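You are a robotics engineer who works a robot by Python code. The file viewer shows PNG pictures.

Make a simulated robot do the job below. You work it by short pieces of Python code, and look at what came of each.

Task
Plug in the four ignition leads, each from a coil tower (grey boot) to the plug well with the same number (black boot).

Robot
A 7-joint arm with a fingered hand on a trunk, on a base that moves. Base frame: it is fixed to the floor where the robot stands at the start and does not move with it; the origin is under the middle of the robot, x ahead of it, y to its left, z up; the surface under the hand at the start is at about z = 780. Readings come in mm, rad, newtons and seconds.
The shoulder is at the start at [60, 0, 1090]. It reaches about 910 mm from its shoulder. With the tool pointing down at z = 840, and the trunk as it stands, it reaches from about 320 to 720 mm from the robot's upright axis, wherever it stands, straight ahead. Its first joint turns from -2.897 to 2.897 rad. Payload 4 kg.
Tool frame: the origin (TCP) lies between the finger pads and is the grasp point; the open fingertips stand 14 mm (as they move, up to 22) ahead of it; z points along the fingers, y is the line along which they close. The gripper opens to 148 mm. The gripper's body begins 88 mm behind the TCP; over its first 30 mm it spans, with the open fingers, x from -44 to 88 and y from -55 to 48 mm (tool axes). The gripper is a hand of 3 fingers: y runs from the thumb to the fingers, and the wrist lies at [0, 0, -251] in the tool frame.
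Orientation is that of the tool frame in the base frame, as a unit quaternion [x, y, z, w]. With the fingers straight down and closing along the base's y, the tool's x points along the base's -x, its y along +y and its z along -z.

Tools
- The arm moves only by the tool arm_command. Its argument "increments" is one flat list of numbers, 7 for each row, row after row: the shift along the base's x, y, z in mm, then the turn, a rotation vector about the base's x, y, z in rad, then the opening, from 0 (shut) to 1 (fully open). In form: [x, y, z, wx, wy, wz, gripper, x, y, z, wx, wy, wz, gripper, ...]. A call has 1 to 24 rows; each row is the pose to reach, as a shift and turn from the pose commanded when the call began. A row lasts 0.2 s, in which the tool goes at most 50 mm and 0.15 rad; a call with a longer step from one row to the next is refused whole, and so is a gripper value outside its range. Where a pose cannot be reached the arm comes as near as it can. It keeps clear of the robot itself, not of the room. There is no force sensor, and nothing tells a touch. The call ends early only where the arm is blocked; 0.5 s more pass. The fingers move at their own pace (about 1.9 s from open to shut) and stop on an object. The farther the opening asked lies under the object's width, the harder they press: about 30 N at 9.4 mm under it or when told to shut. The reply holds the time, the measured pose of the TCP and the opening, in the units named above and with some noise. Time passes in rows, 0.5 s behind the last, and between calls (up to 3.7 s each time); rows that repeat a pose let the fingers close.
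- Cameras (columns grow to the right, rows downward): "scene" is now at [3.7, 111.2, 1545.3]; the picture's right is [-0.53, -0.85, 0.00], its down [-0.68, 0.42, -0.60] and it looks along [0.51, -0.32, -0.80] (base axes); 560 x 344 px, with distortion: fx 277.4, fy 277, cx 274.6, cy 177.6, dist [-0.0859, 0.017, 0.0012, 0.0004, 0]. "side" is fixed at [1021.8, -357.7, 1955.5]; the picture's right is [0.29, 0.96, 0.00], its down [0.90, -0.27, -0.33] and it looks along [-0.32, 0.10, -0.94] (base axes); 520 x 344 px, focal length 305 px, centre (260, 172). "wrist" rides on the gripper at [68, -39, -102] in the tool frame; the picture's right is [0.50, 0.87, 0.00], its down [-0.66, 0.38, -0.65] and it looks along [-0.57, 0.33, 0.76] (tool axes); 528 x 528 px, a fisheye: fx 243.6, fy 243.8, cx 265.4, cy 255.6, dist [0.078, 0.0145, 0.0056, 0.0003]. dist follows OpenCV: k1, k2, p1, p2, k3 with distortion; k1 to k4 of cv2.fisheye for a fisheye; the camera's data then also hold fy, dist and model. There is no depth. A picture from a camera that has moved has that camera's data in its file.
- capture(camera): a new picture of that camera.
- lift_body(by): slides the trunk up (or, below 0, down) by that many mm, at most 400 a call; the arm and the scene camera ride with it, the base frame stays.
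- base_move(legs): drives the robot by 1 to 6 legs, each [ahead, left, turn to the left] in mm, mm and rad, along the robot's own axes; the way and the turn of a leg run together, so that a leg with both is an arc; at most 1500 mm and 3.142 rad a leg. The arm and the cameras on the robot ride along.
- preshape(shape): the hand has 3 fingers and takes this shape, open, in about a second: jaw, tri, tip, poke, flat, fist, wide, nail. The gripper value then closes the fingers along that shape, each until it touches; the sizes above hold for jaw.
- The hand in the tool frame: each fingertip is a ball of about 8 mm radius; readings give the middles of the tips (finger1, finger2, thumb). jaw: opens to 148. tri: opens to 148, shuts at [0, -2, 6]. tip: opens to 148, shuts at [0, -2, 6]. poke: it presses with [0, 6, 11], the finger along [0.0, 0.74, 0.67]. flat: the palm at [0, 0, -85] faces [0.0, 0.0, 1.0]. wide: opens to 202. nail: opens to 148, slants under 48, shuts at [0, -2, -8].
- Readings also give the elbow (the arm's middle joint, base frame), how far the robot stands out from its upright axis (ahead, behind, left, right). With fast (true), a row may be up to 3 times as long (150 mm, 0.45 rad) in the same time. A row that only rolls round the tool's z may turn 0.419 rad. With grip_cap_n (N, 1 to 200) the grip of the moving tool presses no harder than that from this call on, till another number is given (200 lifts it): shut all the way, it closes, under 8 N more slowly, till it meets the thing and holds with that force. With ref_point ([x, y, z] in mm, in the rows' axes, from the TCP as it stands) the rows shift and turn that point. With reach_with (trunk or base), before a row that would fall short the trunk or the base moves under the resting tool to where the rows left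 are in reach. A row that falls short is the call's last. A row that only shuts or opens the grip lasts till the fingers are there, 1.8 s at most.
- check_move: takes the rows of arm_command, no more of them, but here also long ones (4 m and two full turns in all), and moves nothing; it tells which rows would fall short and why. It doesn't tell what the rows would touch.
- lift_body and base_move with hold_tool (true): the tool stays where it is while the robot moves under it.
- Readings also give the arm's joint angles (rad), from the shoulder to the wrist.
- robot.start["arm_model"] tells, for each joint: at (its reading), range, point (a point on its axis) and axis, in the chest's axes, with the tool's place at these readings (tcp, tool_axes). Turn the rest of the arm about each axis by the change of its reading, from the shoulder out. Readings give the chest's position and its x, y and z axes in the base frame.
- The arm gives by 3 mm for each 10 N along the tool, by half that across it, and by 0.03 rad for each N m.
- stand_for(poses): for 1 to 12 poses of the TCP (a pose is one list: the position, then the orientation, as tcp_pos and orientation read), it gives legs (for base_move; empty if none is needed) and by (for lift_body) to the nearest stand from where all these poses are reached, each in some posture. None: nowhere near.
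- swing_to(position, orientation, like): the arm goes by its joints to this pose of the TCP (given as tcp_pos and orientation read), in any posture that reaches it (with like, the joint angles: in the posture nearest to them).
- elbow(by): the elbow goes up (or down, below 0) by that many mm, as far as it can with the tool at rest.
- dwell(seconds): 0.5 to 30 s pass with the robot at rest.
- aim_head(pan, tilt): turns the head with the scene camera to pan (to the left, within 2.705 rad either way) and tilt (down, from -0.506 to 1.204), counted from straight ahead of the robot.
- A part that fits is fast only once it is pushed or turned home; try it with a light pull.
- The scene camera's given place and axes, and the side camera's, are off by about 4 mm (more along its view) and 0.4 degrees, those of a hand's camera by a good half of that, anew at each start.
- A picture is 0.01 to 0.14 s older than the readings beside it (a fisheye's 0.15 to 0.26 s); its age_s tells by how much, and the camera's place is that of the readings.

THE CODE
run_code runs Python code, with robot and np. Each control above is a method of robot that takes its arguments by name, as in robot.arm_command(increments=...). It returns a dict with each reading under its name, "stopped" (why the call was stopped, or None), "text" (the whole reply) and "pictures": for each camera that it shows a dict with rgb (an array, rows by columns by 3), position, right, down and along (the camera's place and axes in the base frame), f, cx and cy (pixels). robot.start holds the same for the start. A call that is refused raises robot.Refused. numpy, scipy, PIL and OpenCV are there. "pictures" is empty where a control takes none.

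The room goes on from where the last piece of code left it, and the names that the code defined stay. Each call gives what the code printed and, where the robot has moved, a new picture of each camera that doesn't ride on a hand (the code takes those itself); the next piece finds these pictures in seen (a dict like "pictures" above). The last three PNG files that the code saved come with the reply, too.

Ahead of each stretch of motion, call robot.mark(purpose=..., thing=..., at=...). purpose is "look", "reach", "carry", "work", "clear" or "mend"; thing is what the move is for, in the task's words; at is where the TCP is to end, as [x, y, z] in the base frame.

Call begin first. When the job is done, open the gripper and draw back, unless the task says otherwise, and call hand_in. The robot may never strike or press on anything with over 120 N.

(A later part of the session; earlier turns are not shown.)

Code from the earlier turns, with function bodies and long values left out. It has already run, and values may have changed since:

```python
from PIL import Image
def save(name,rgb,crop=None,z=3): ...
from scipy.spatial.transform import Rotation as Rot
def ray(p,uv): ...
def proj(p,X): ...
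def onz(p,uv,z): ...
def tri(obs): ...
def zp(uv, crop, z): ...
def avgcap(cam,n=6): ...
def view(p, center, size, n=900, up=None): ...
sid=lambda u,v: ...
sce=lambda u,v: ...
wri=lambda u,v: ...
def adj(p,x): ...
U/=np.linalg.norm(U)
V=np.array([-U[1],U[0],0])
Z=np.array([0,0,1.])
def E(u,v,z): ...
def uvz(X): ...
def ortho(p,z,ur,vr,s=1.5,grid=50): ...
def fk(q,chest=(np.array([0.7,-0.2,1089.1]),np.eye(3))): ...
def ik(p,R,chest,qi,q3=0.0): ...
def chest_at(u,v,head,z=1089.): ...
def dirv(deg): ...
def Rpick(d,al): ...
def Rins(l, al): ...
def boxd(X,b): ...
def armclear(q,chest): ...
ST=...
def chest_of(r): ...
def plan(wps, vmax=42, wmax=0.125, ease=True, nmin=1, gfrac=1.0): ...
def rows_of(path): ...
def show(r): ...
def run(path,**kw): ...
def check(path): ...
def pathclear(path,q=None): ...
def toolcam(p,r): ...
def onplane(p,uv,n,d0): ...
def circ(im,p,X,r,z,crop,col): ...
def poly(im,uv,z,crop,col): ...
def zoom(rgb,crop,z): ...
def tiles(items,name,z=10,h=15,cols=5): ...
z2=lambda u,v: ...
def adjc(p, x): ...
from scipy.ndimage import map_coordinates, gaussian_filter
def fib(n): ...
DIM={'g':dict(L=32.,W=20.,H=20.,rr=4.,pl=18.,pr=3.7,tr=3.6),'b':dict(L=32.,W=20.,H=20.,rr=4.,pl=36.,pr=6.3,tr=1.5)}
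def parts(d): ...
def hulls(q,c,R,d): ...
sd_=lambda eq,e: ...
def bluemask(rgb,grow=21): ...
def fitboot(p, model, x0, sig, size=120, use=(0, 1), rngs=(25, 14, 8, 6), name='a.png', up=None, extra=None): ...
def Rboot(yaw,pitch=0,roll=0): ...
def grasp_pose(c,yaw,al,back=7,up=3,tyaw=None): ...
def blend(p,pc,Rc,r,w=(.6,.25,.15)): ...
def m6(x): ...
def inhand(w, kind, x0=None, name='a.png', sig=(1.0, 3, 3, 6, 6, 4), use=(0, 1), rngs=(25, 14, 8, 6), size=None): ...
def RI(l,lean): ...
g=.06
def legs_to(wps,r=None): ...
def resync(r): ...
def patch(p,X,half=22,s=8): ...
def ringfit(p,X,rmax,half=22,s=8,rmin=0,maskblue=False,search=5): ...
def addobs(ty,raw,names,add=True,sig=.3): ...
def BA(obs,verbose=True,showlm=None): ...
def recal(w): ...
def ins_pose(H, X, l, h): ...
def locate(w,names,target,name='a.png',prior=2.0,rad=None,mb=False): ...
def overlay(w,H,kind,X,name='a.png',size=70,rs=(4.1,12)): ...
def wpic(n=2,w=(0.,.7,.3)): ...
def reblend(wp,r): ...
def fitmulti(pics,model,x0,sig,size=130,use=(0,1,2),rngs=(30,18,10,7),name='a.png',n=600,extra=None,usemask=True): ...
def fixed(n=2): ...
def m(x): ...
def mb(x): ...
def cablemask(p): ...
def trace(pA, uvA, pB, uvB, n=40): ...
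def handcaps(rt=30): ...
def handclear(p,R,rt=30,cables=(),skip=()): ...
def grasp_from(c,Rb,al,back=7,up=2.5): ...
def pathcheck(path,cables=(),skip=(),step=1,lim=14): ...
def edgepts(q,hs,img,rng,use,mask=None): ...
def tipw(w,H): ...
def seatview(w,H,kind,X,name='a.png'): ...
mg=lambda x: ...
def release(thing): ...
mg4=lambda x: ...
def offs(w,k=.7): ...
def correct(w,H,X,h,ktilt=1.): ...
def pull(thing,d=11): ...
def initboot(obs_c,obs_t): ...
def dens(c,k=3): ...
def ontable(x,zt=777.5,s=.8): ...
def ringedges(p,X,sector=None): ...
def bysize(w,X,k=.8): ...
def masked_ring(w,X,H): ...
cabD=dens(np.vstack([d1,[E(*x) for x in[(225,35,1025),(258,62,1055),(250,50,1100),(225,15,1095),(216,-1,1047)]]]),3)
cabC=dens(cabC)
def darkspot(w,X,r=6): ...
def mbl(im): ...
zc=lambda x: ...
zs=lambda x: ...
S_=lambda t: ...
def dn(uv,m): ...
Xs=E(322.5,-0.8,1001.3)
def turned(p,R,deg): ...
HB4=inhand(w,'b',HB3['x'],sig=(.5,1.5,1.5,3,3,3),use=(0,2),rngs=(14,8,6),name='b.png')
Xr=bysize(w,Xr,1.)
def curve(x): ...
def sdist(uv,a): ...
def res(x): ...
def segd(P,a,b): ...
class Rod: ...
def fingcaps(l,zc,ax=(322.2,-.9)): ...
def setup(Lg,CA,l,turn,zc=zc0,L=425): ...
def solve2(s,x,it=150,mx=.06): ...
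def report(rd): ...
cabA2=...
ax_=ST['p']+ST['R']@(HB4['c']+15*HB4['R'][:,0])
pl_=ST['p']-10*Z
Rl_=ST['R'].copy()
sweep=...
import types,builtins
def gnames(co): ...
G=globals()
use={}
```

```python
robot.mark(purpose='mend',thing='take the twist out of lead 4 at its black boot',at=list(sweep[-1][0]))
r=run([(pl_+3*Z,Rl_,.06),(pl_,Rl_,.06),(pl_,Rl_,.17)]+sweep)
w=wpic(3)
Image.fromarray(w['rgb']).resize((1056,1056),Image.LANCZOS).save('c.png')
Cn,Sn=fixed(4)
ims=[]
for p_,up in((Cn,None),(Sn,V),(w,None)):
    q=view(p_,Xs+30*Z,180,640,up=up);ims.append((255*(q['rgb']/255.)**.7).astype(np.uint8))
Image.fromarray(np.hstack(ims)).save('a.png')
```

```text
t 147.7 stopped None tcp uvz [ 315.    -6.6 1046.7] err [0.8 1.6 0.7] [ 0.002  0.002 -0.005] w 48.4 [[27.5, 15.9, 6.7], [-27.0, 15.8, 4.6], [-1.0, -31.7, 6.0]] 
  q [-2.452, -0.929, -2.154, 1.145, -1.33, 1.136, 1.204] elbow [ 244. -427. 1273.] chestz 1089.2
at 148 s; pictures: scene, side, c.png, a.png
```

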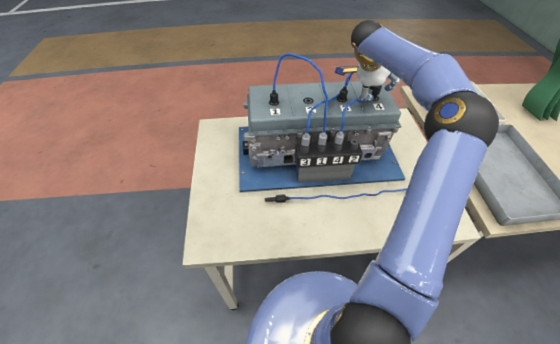

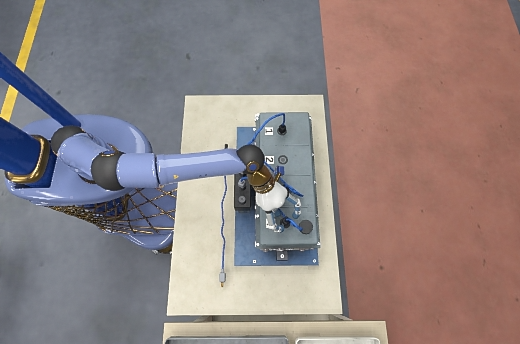

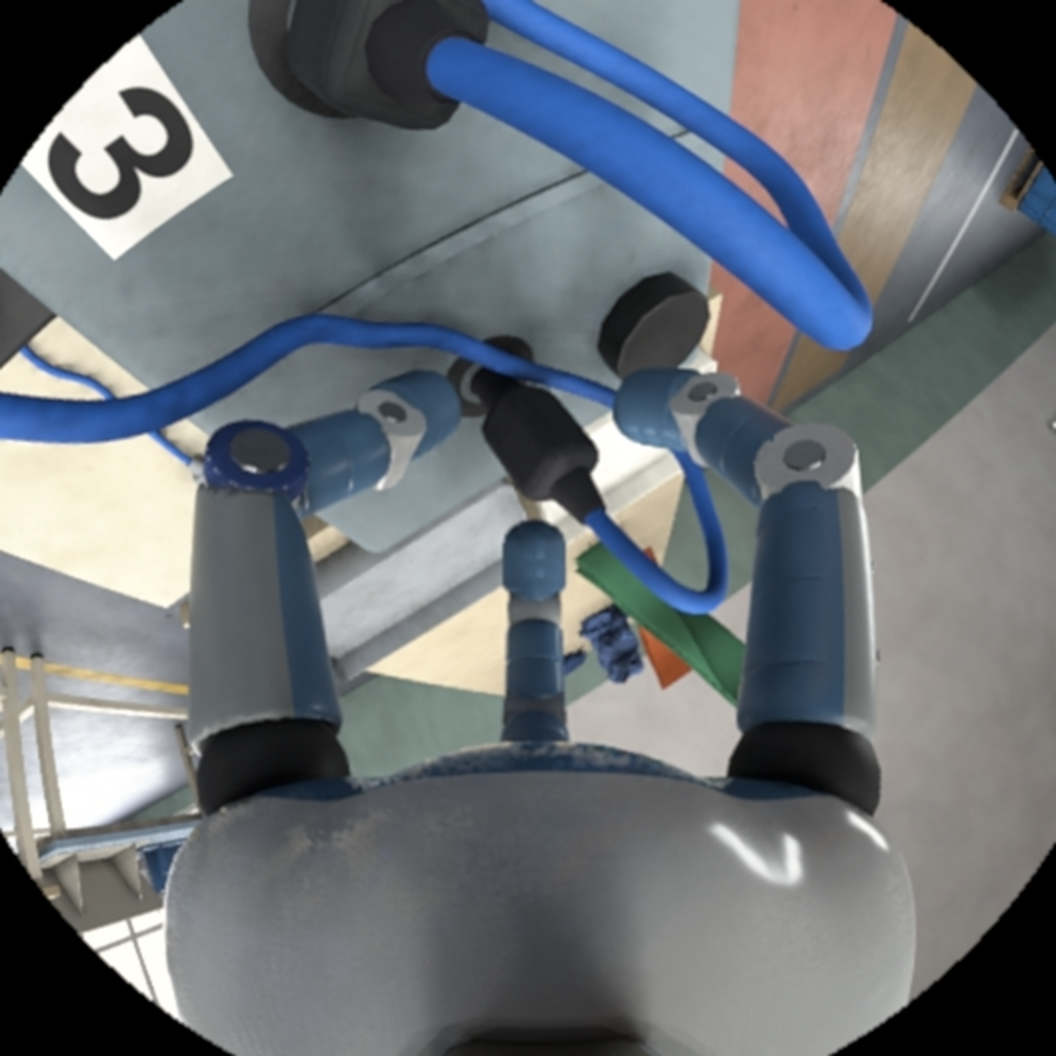

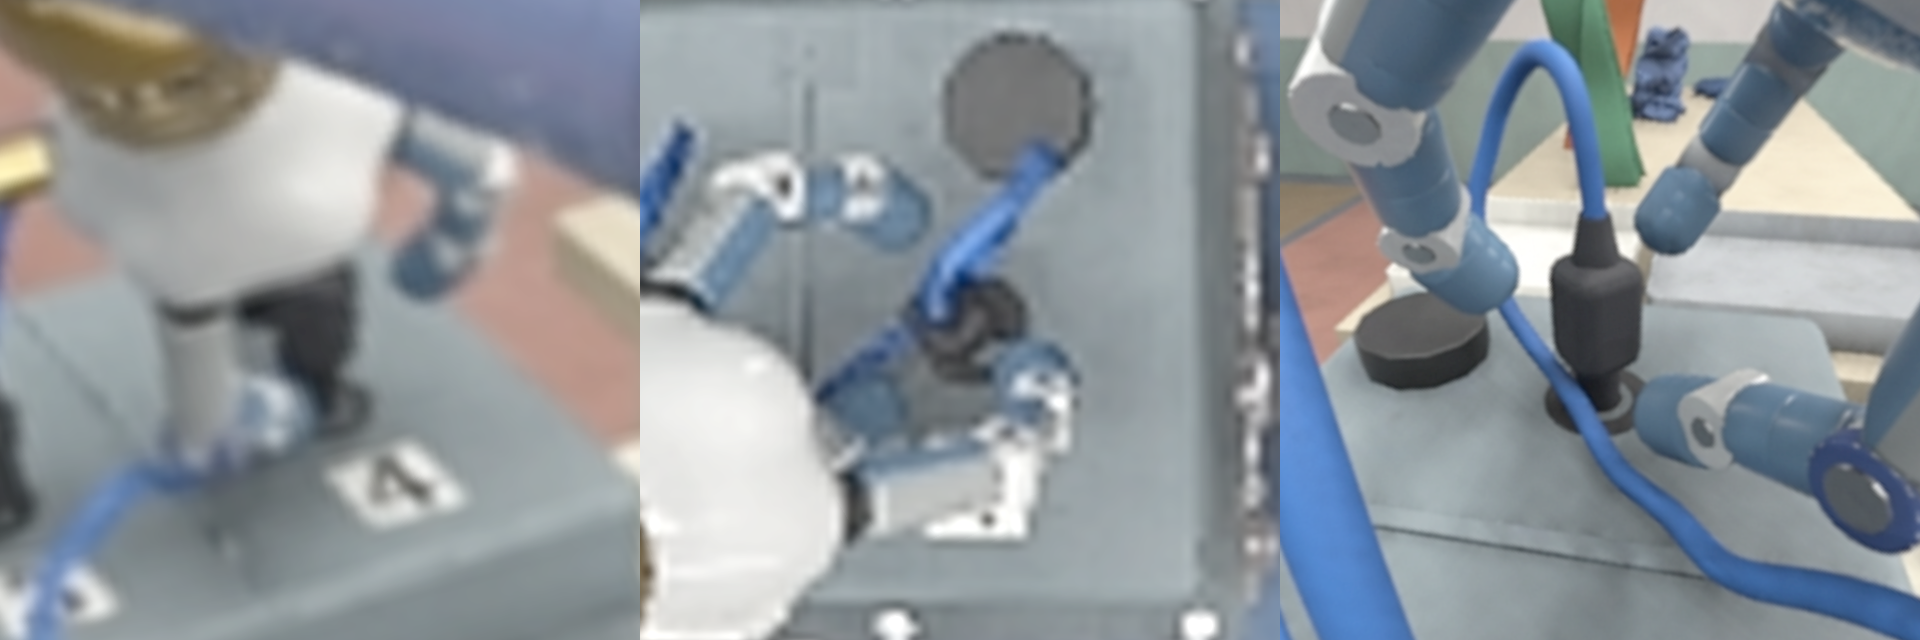

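```python
Xr2=masked_ring(w,Xs+1*Z,HB4);print(uvz(Xr2).round(2))
def mstand(x):
    ez=dirv(x[3]);ex=-Z;R=Rot.from_rotvec(np.radians(x[4]*U+x[5]*V)).as_matrix()@np.c_[ex,np.cross(ez,ex),ez]
    return E(*x[:3]),R,DIM['b']
xs_,sd=fitboot(w,mstand,[322.2,-.9,1027,222,0,0],np.array([1.,1.5,3,15,1.5,1.5]),size=90,use=(0,2),rngs=(30,18,10,7),name='a.png')
print(xs_.round(1),sd.round(1))
print('was held as',HB4['x'].round(1),'now in tool',(w['R'].T@(E(*xs_[:3])-w['t'])).round(1))
```

```text
[13.68  0.44  0.6 ] 37
[ 322.94   -0.2  1002.3 ]
[ 324.4    0.6 1032.5  217.8   -0.4    0.1] [0.4 0.1 0.3 1.1 0.3 1.1]
was held as [ 0.3  3.8 12.3 35.2 -0.2  3. ] now in tool [-0.6  1.6 18.7]
at 148 s; pictures: a.png
```

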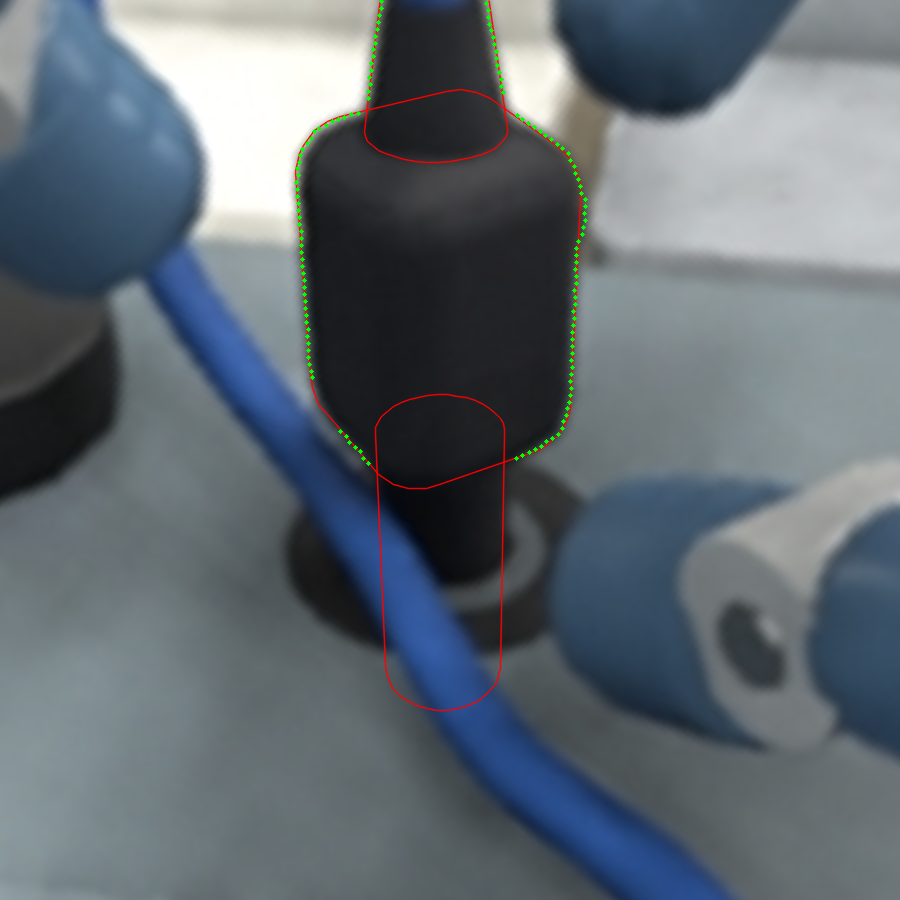

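```python
w=wpic(2)
xs_,sd=fitboot(w,mstand,xs_,np.array([.7,1.,3,10,1.5,1.5]),size=90,use=(0,2),rngs=(18,10,7),name='a.png');print(xs_.round(1))
cB=E(323.2,0.2,xs_[2]+.7)
a_=np.radians(36.5);ex=np.array([0,-np.sin(a_),np.cos(a_)]);ez=np.array([0,-np.cos(a_),-np.sin(a_)]);Rtb=np.c_[ex,np.cross(ez,ex),ez]
Rg=mstand([0,0,0,220,0,0])[1]@Rtb.T
pg=cB-Rg@np.array([0.2,2.8,12.4])-offs(w,.8)
print(uvz(ST['p']).round(1),uvz(pg).round(1),np.degrees((Rot.from_matrix(Rg)*Rot.from_matrix(ST['R']).inv()).as_rotvec()).round(1))
robot.mark(purpose='mend',thing='take the twist out of lead 4 at its black boot',at=list(pg))
r=run([(pg+1.5*Z,Rg,.26),(pg,Rg,.2),(pg,Rg,.06)])
w=wpic(2)
HB5=inhand(w,'b',[0.2,2.8,12.4,36.5,0,0],sig=(.7,2,2,2,2,4),use=(0,2),rngs=(25,14,8,6),name='b.png')
seatview(w,HB5,'b',Xr2)
```

```text
[ 324.9    0.6 1032.2  218.4   -0.4    0.3]
[ 314.2   -8.3 1046. ] [ 315.4   -7.1 1040.6] [ 0.6 -0.5 -2. ]
t 149.5 stopped None tcp uvz [ 315.9   -4.4 1042.2] err [0.5 2.7 1.6] [0.    0.004 0.002] w 27.7 [[16.3, 7.2, 4.7], [-15.8, 6.6, 3.0], [0.0, -13.3, 1.5]] 
  q [-2.459, -0.951, -2.143, 1.138, -1.37, 1.154, 1.248] elbow [ 241. -423. 1272.] chestz 1089.7
in hand [-0.7   1.42 11.91 35.77 -0.23  1.31] sd [0.42 0.39 0.74 1.69 1.04 3.02] tip [ -0.5  -28.39  53.29]
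front face - seat [ 0.01  0.33 14.59]
at 150 s; pictures: scene, side, b.png, a.png
```

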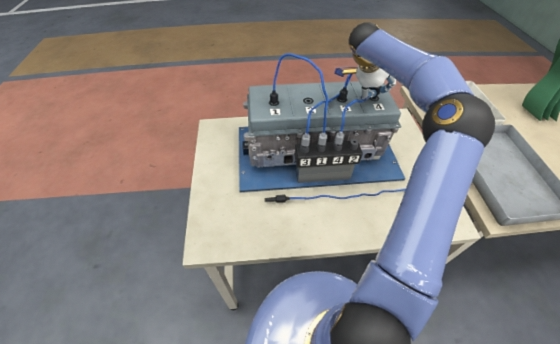

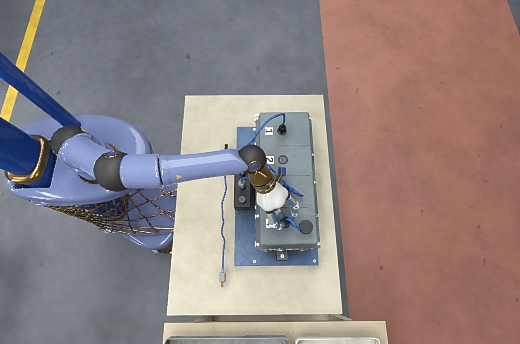

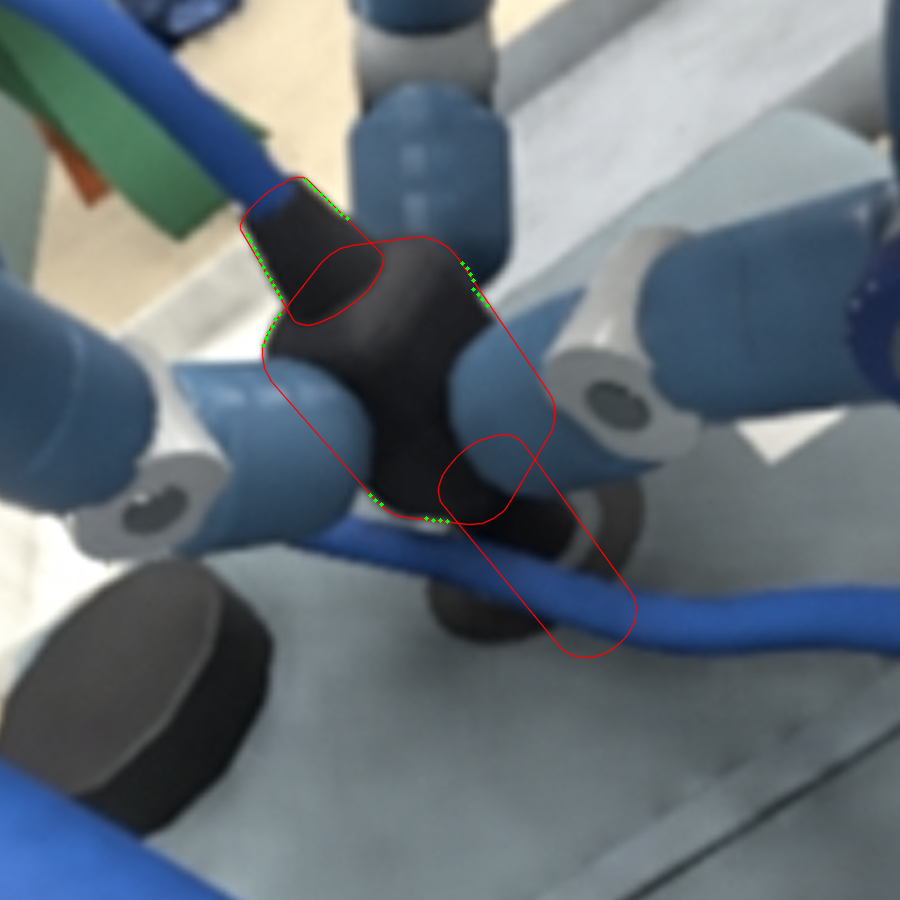

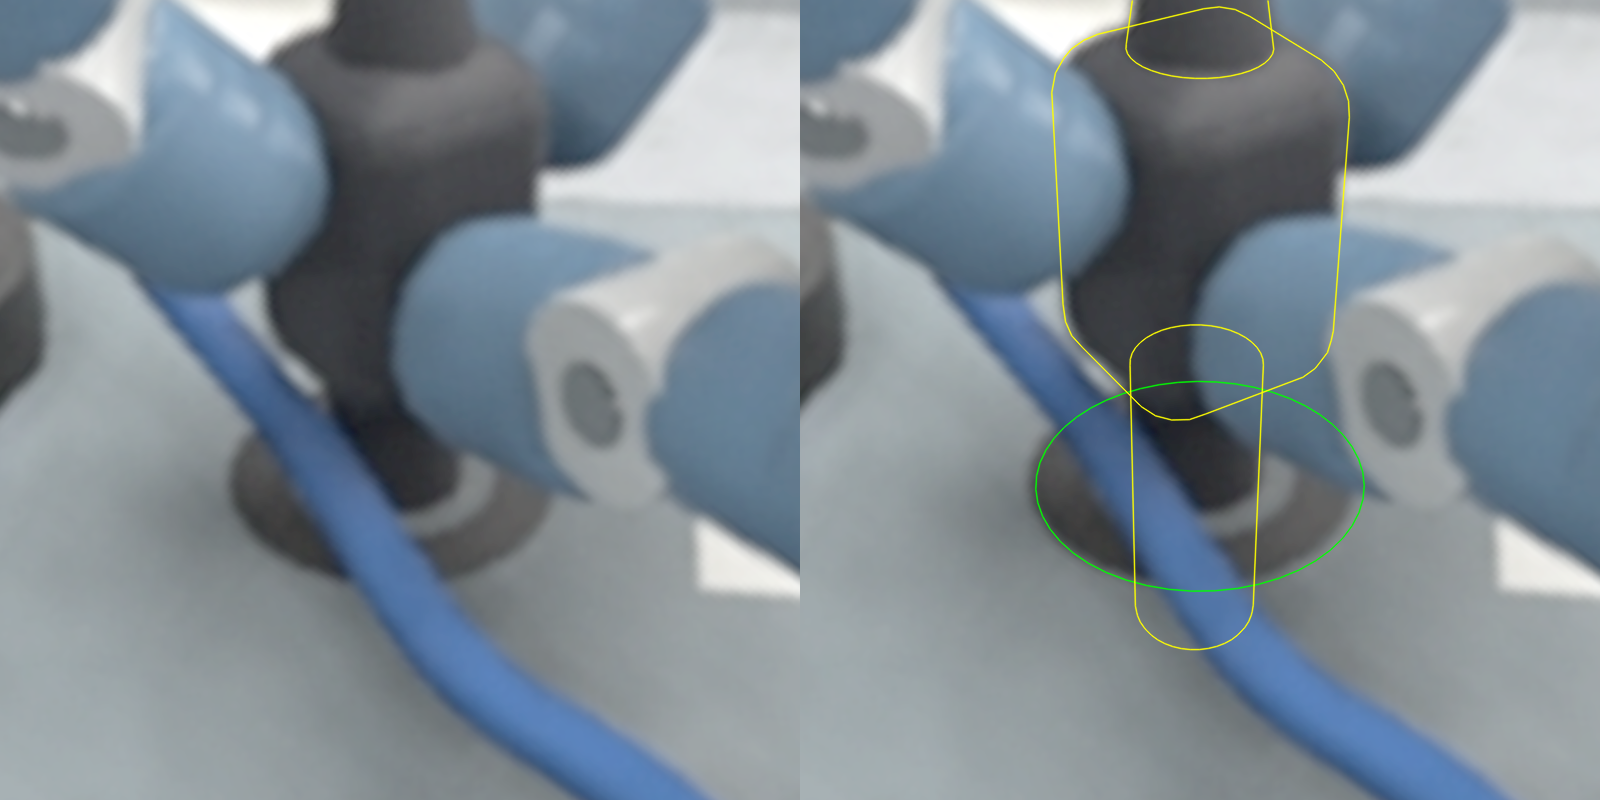

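```python
kp=HB5['c']+15*HB5['R'][:,0]
a0=ST['p']+ST['R']@kp;print(uvz(a0).round(1))
a1=E(321.9,-1.5,a0[2]+4)
R0_=ST['R'].copy();pth=[]
for d_ in (3.5,10,17.5,25,32.5,40,47.5,55,62.5,70,77,83,87,89):
    R_=Rot.from_rotvec(np.radians(d_)*Z).as_matrix()@R0_;k_=min(1,d_/25)
    pth.append((a0+(a1-a0)*k_-R_@kp,R_,.06))
check(pth)
robot.mark(purpose='mend',thing='take the twist out of lead 4 at its black boot',at=list(pth[-1][0]))
r=run(pth)
w=wpic(3)
HB6=inhand(w,'b',HB5['x'],sig=(.7,2,2,2,2,4),use=(0,2),rngs=(25,14,8,6),name='b.png')
Xr3=masked_ring(w,Xr,HB6);Xr3=bysize(w,Xr3);print(uvz(Xr3).round(2))
seatview(w,HB6,'b',Xr3)
Cn,Sn=fixed(4)
ims=[]
for p_,up in((Cn,None),(Sn,V),(w,None)):
    q=view(p_,Xs+30*Z-25*U,220,640,up=up);ims.append((255*(q['rgb']/255.)**.7).astype(np.uint8))
Image.fromarray(np.hstack(ims)).save('c.png')
```

```text
[ 322.3   -2.2 1016.9]
14 rows every row is in reach
fingertips at the last pose, as now bent (base frame): [[874.0, -238.0, 1047.0], [903.0, -226.0, 1048.0], [895.0, -248.0, 1037.0]]
t 152.8 stopped None tcp uvz [ 327.1   -7.6 1046.5] err [0.4 0.8 1.9] [-0.006 -0.004 -0.003] w 25.9 [[16.5, 5.3, 4.4], [-15.8, 5.8, 3.4], [0.0, -13.3, 1.5]] 
  q [-2.316, -1.321, -1.55, 0.538, -0.949, 1.415, -0.935] elbow [ 298. -415. 1174.] chestz 1089.7
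in hand [-0.94  1.96 12.61 35.8   0.16  4.08] sd [0.42 0.42 0.79 1.64 0.98 2.57] tip [ -1.08 -27.88  53.97]
[13.69 -0.21  0.65] 52
ring [13.69 -0.01 -0.02] 51 depth change -0.53
[ 322.01   -0.66 1002.73]
front face - seat [ 0.25 -0.24 17.97]
at 153 s; pictures: scene, side, b.png, a.png, c.png
```

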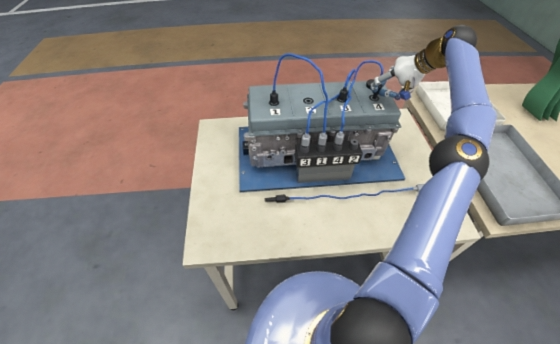

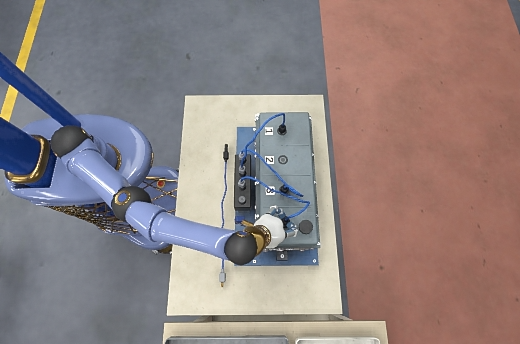

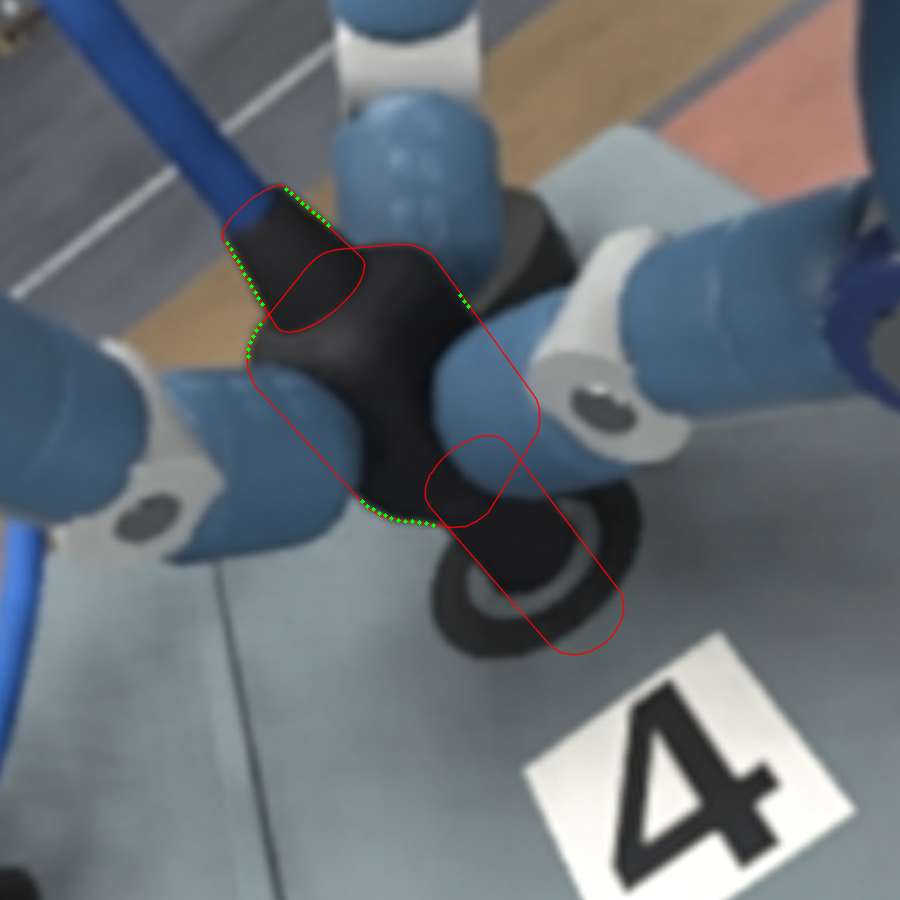

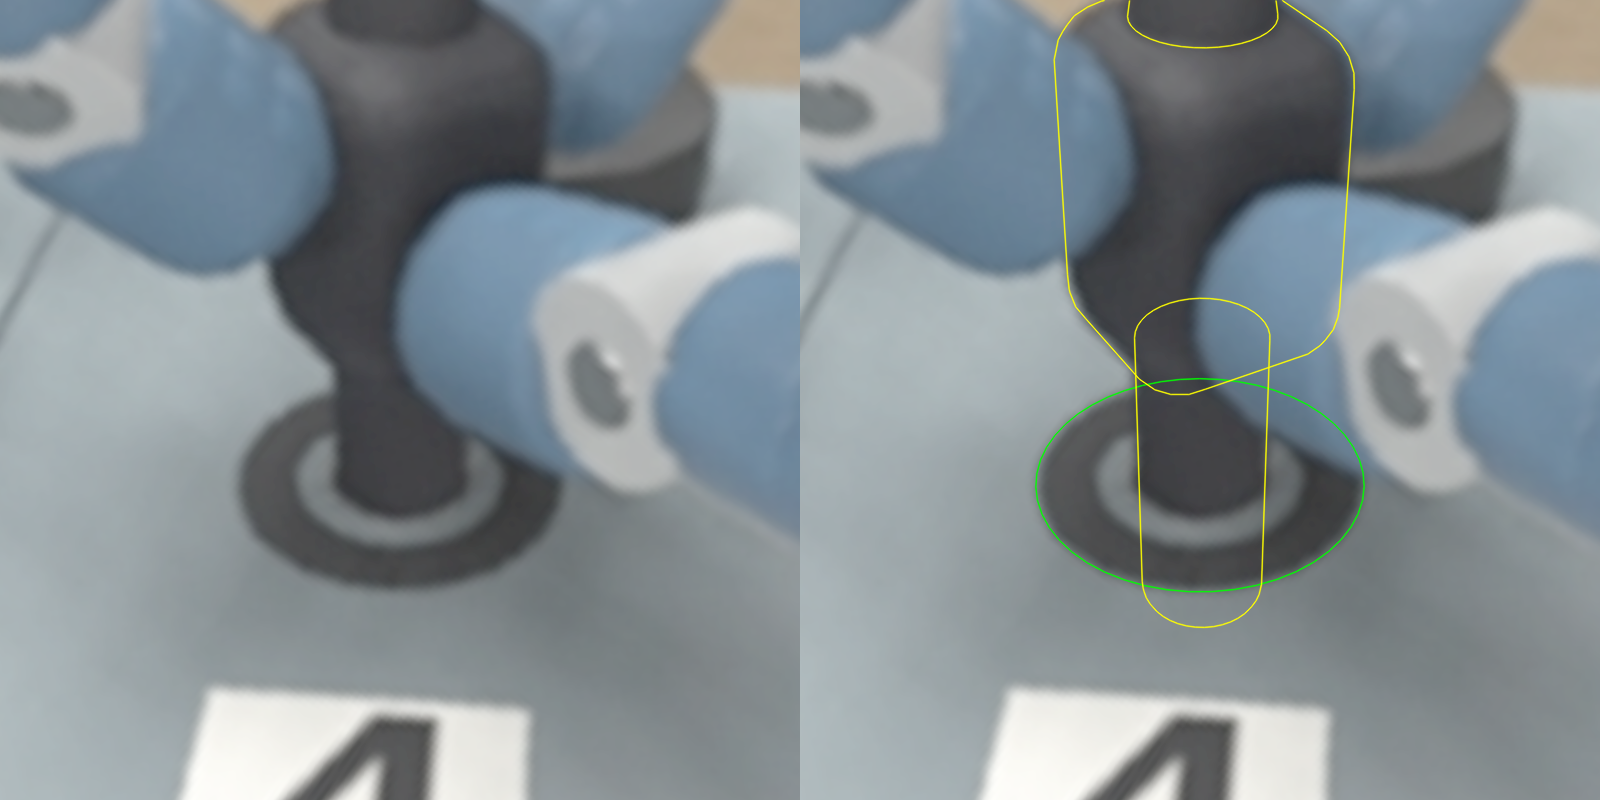

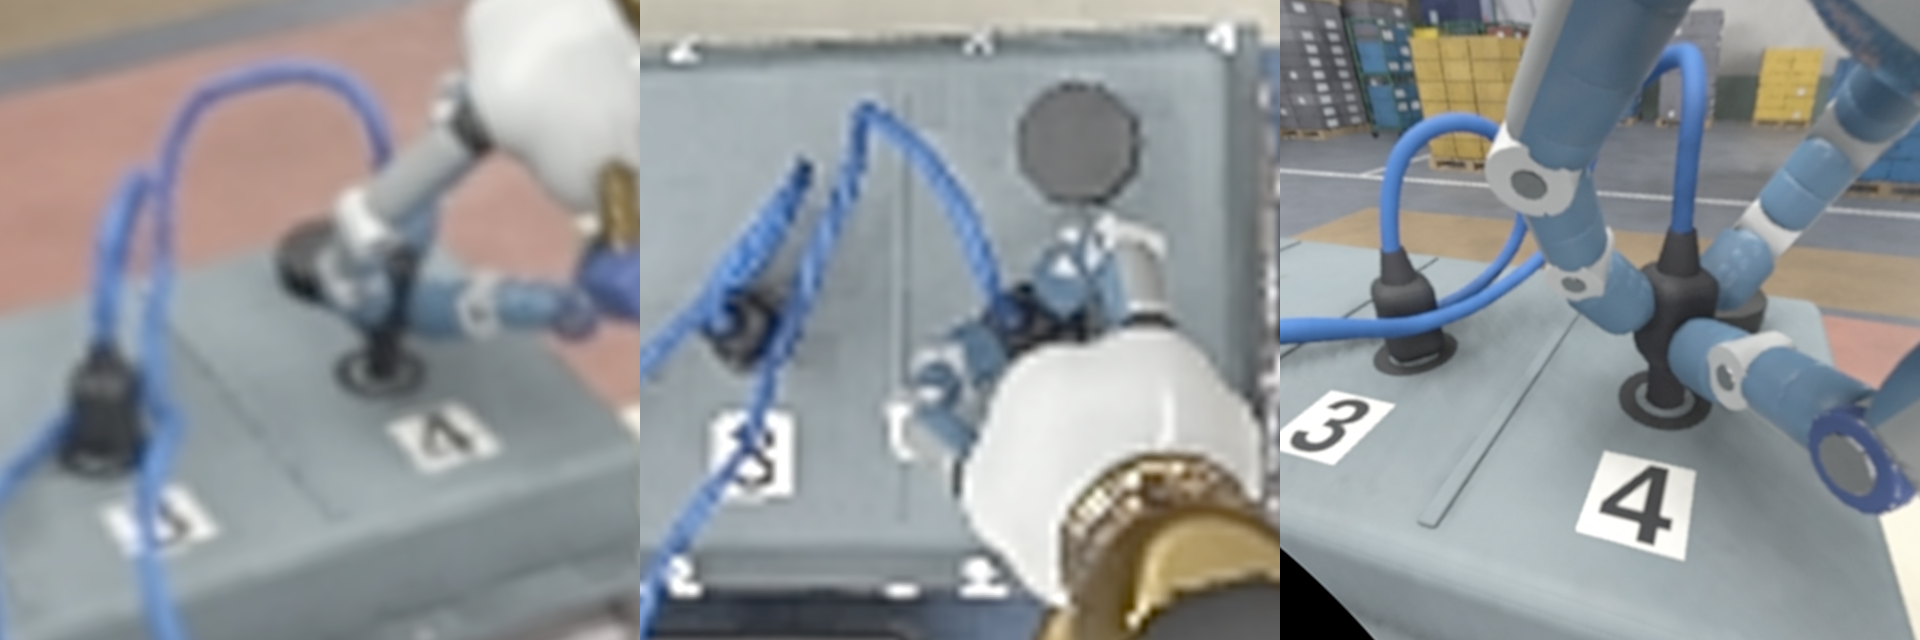

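```python
p4=ST['p']-0.1*U+0.2*V
robot.mark(purpose='work',thing='press black boot of lead 4 home in plug well 4',at=list(p4-18.5*Z))
r=run([(p4-k*Z,ST['R'],.06) for k in (7,13,18,22,25,27)])
w=wpic(3)
HB7=inhand(w,'b',HB6['x'],sig=(.7,2,2,2,2,4),use=(0,2),rngs=(25,14,8,6),name='b.png')
seatview(w,HB7,'b',Xr3-.4*Z)
```

```text
t 154.3 stopped None tcp uvz [ 326.9   -8.  1026.7] err [0.4 0.3 9.1] [ 0.006 -0.001 -0.005] w 28.1 [[14.7, 7.3, 4.5], [-15.5, 6.9, 3.5], [-0.2, -10.1, 0.0]] 
  q [-2.267, -1.354, -1.552, 0.635, -0.953, 1.351, -0.916] elbow [ 316. -423. 1163.] chestz 1089.6
in hand [-1.16  3.91 11.3  35.73  0.15  4.66] sd [0.42 0.45 0.78 1.68 0.97 2.77] tip [ -1.29 -25.87  52.69]
front face - seat [-0.47  0.66  0.66]
at 154 s; pictures: scene, side, b.png, a.png
```

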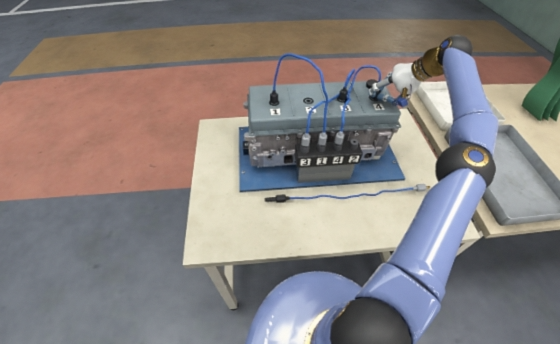

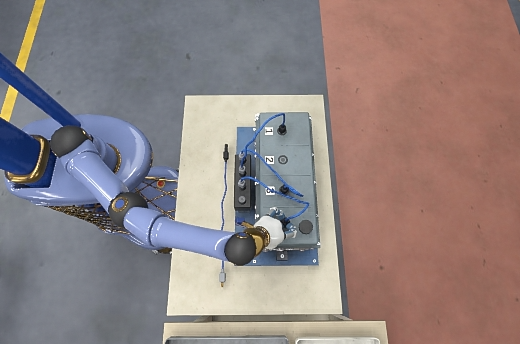

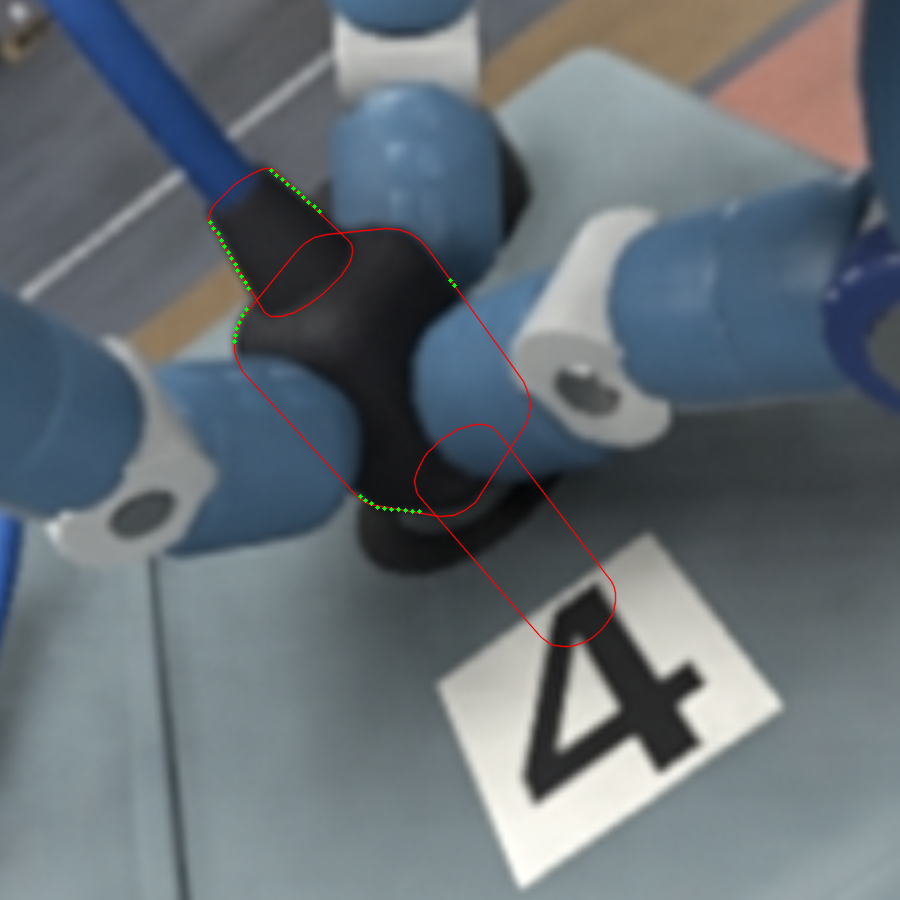

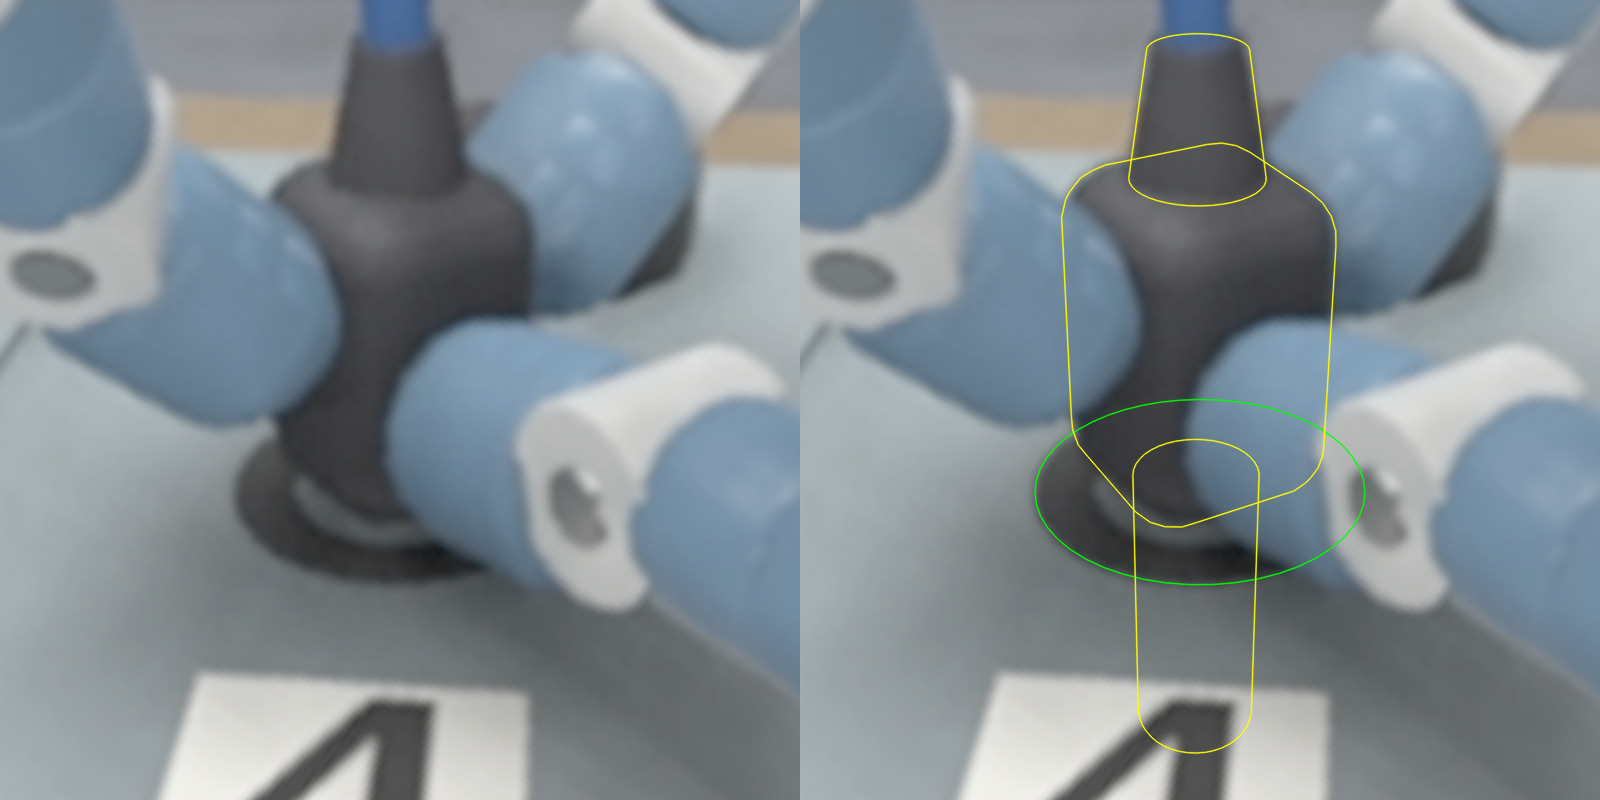

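```python
def prof(w,X,xs=(365,375,385)):
    q=view(w,X+10*Z,80,800);im=q['rgb'].astype(float).mean(2)
    for x_ in xs:
        p_=gaussian_filter(im[:,x_-4:x_+5].mean(1),1.5);d=np.gradient(p_);y=np.arange(490,620)
        pk=[(int(i),round(d[i],2)) for i in y if abs(d[i])>.35 and abs(d[i])>=abs(d[i-3:i+4]).max()];print(x_,pk)
    return q
q=prof(w,Xr3-.4*Z)
Xr4=masked_ring(w,Xr3,HB7);print(uvz(Xr4).round(2))
save('a.png',(255*(q['rgb']/255.)**.5).astype(np.uint8),(220,400,520,620),4)
```

```text
365 [(504, np.float64(-0.61)), (521, np.float64(1.79)), (541, np.float64(-2.14)), (583, np.float64(2.73))]
375 [(505, np.float64(-0.59)), (525, np.float64(1.78)), (543, np.float64(-2.01)), (584, np.float64(3.13))]
385 [(510, np.float64(-0.42)), (524, np.float64(1.6)), (543, np.float64(-2.09)), (560, np.float64(0.41)), (584, np.float64(3.16)), (615, np.float64(0.38))]
[14.09  0.2  -0.5 ] 40
[ 322.21   -1.16 1002.73]
at 154 s; pictures: a.png
```

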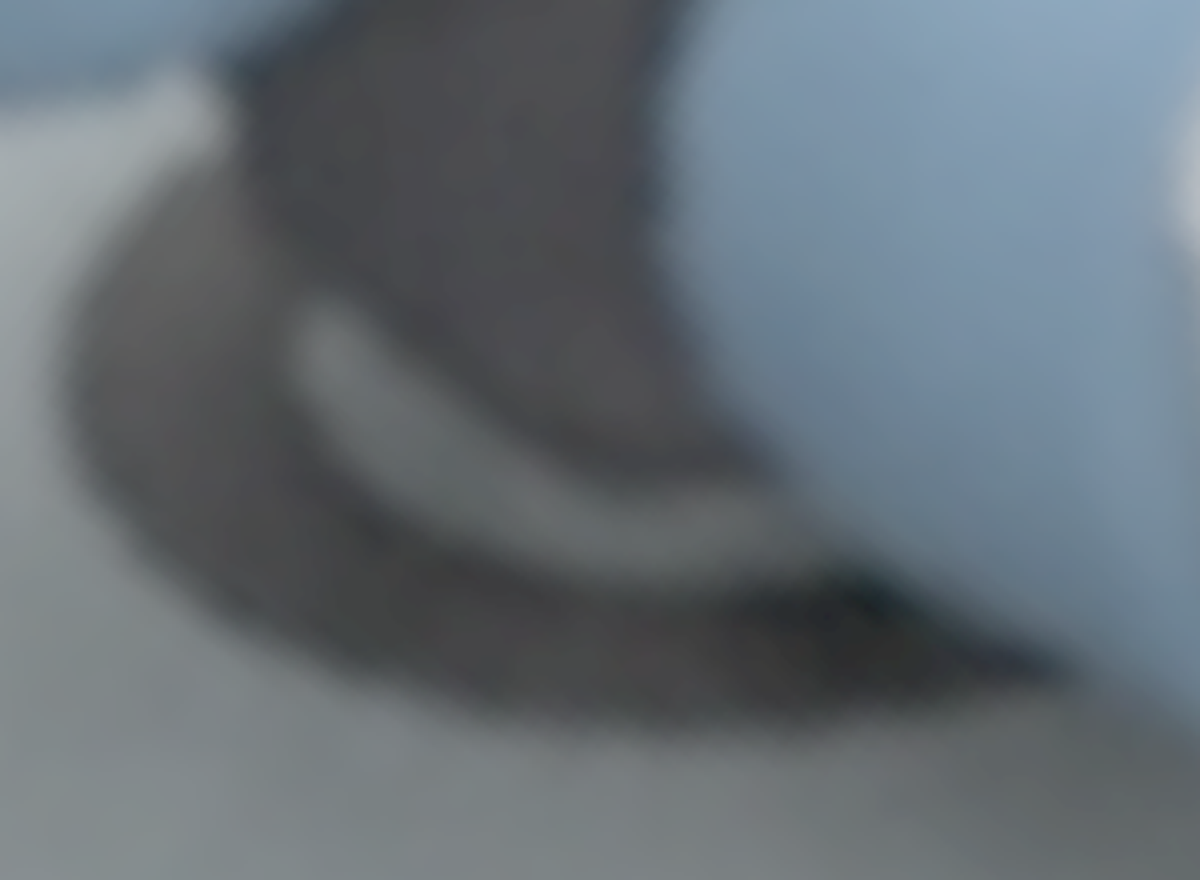

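```python
r=run([(ST['p']-2.5*Z,ST['R'],.06)])
w=wpic(3)
HB8=inhand(w,'b',HB7['x'],sig=(.7,2,2,2,2,4),use=(0,2),rngs=(14,8,6),name='b.png')
seatview(w,HB8,'b',Xr3-.4*Z);q=prof(w,Xr3-.4*Z)
```

```text
t 154.6 stopped None tcp uvz [ 326.8   -8.  1026.4] err [ 0.3  0.2 11.3] [ 0.006 -0.003 -0.007] w 28.2 [[15.1, 7.8, 2.4], [-15.5, 6.9, 3.5], [0.1, -9.7, 0.4]] 
  q [-2.264, -1.354, -1.552, 0.642, -0.953, 1.346, -0.913] elbow [ 314. -427. 1163.] chestz 1089.7
in hand [-1.29  4.22 11.37 35.73 -0.03  5.36] sd [0.41 0.43 0.74 1.61 0.94 2.6 ] tip [ -1.26 -25.56  52.77]
front face - seat [-0.64  0.9   0.52]
365 [(505, np.float64(-0.51)), (520, np.float64(1.43)), (534, np.float64(-1.58)), (547, np.float64(0.42)), (574, np.float64(2.95))]
375 [(504, np.float64(-0.58)), (512, np.float64(-0.39)), (524, np.float64(1.69)), (537, np.float64(-1.52)), (576, np.float64(2.96)), (603, np.float64(0.36)), (613, np.float64(0.45))]
385 [(511, np.float64(-0.43)), (523, np.float64(2.04)), (536, np.float64(-2.03)), (553, np.float64(0.48)), (575, np.float64(2.97)), (602, np.float64(0.43)), (615, np.float64(0.49))]
at 155 s; pictures: scene, side, b.png, a.png
```

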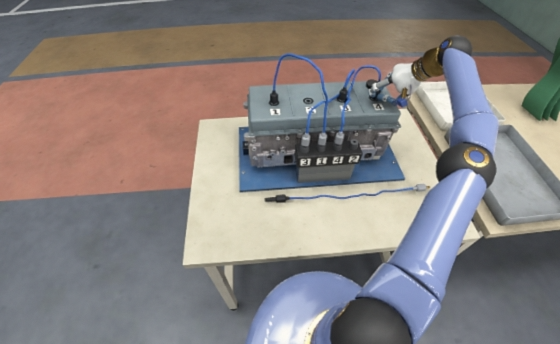

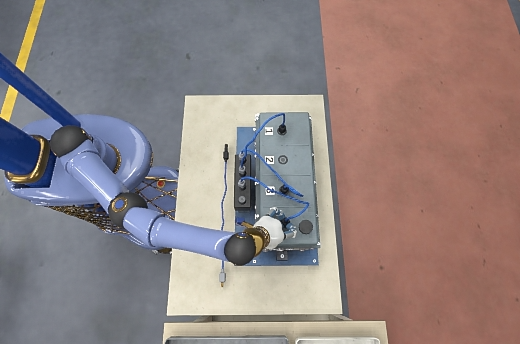

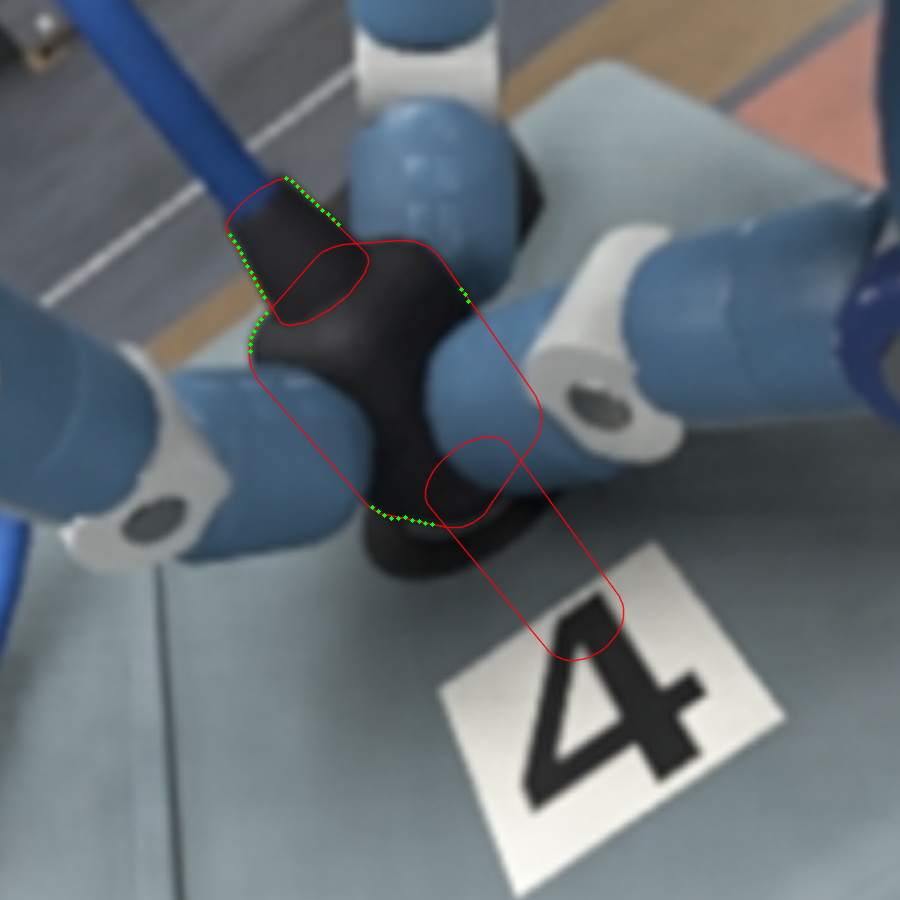

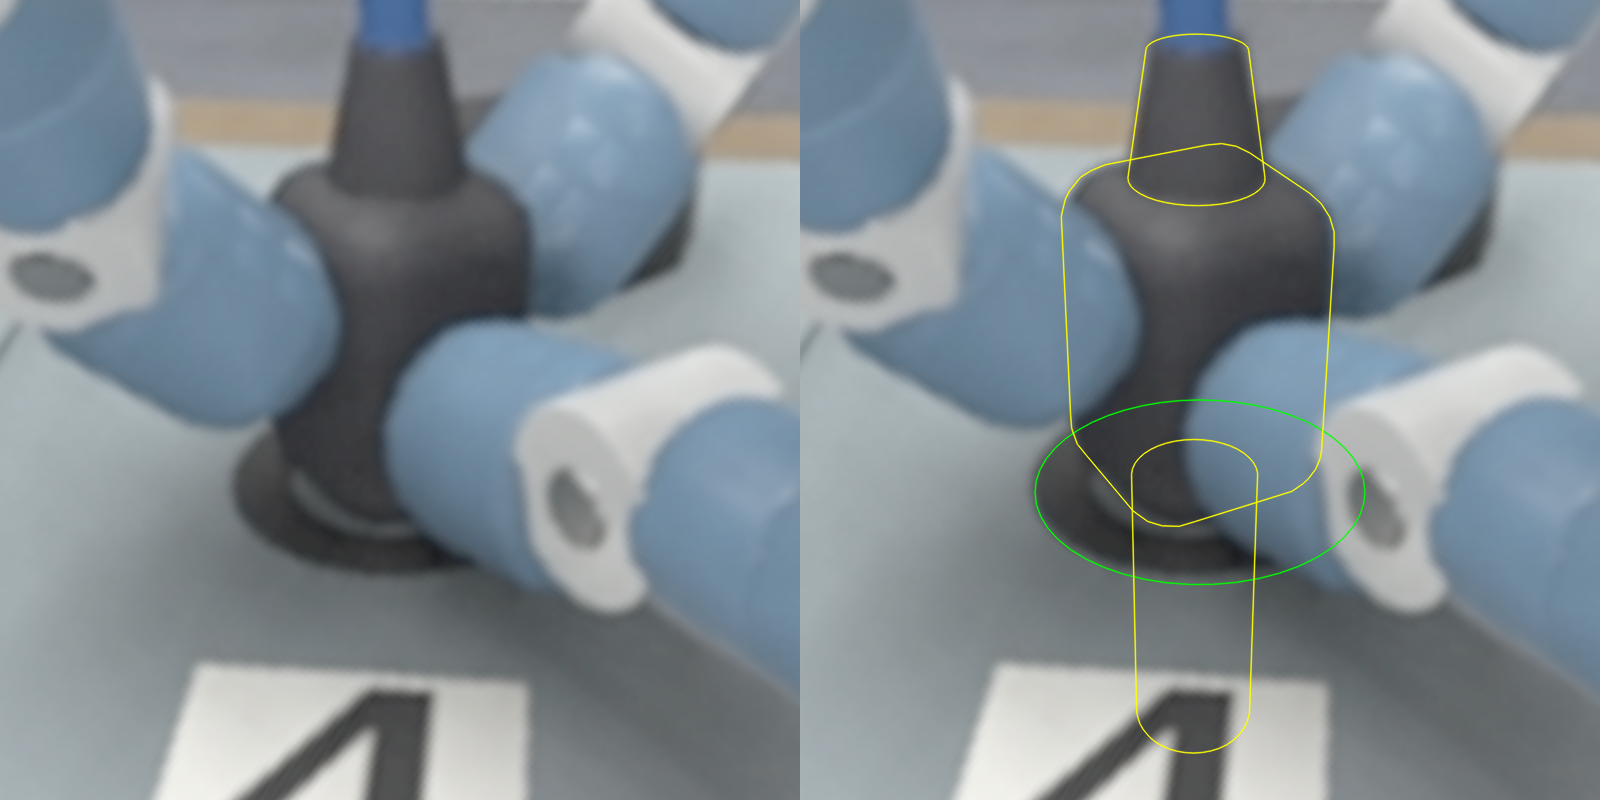

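```python
r=pull('black boot in plug well 4',14)
w=wpic(3)
HB9=inhand(w,'b',HB6['x'],sig=(.7,2,2,2,2,4),use=(0,2),rngs=(14,8,6),name='b.png')
seatview(w,HB9,'b',Xr3-.4*Z);q=prof(w,Xr3-.4*Z)
```

```text
t 155.5 stopped None tcp uvz [ 326.2   -7.2 1029.2] err [-0.4  1.1  0.1] [-0.005  0.    -0.004] w 27.8 [[15.5, 6.6, 3.2], [-15.6, 4.8, 2.4], [-0.2, -10.5, 1.5]] 
  q [-2.286, -1.346, -1.555, 0.602, -0.955, 1.374, -0.918] elbow [ 308. -422. 1165.] chestz 1090.2
in hand [-1.16  2.11 12.53 35.55 -0.13  4.65] sd [0.43 0.45 0.82 1.71 0.99 2.69] tip [ -1.05 -27.54  54.02]
front face - seat [-0.8   0.82  1.03]
365 [(499, np.float64(-0.46)), (506, np.float64(-0.48)), (519, np.float64(1.13)), (531, np.float64(-1.76)), (550, np.float64(0.38)), (572, np.float64(2.89))]
375 [(506, np.float64(-0.5)), (520, np.float64(1.0)), (533, np.float64(-1.34)), (551, np.float64(0.46)), (574, np.float64(2.88))]
385 [(505, np.float64(-0.49)), (520, np.float64(1.25)), (534, np.float64(-1.58)), (547, np.float64(0.35)), (573, np.float64(2.68))]
at 156 s; pictures: scene, side, b.png, a.png
```

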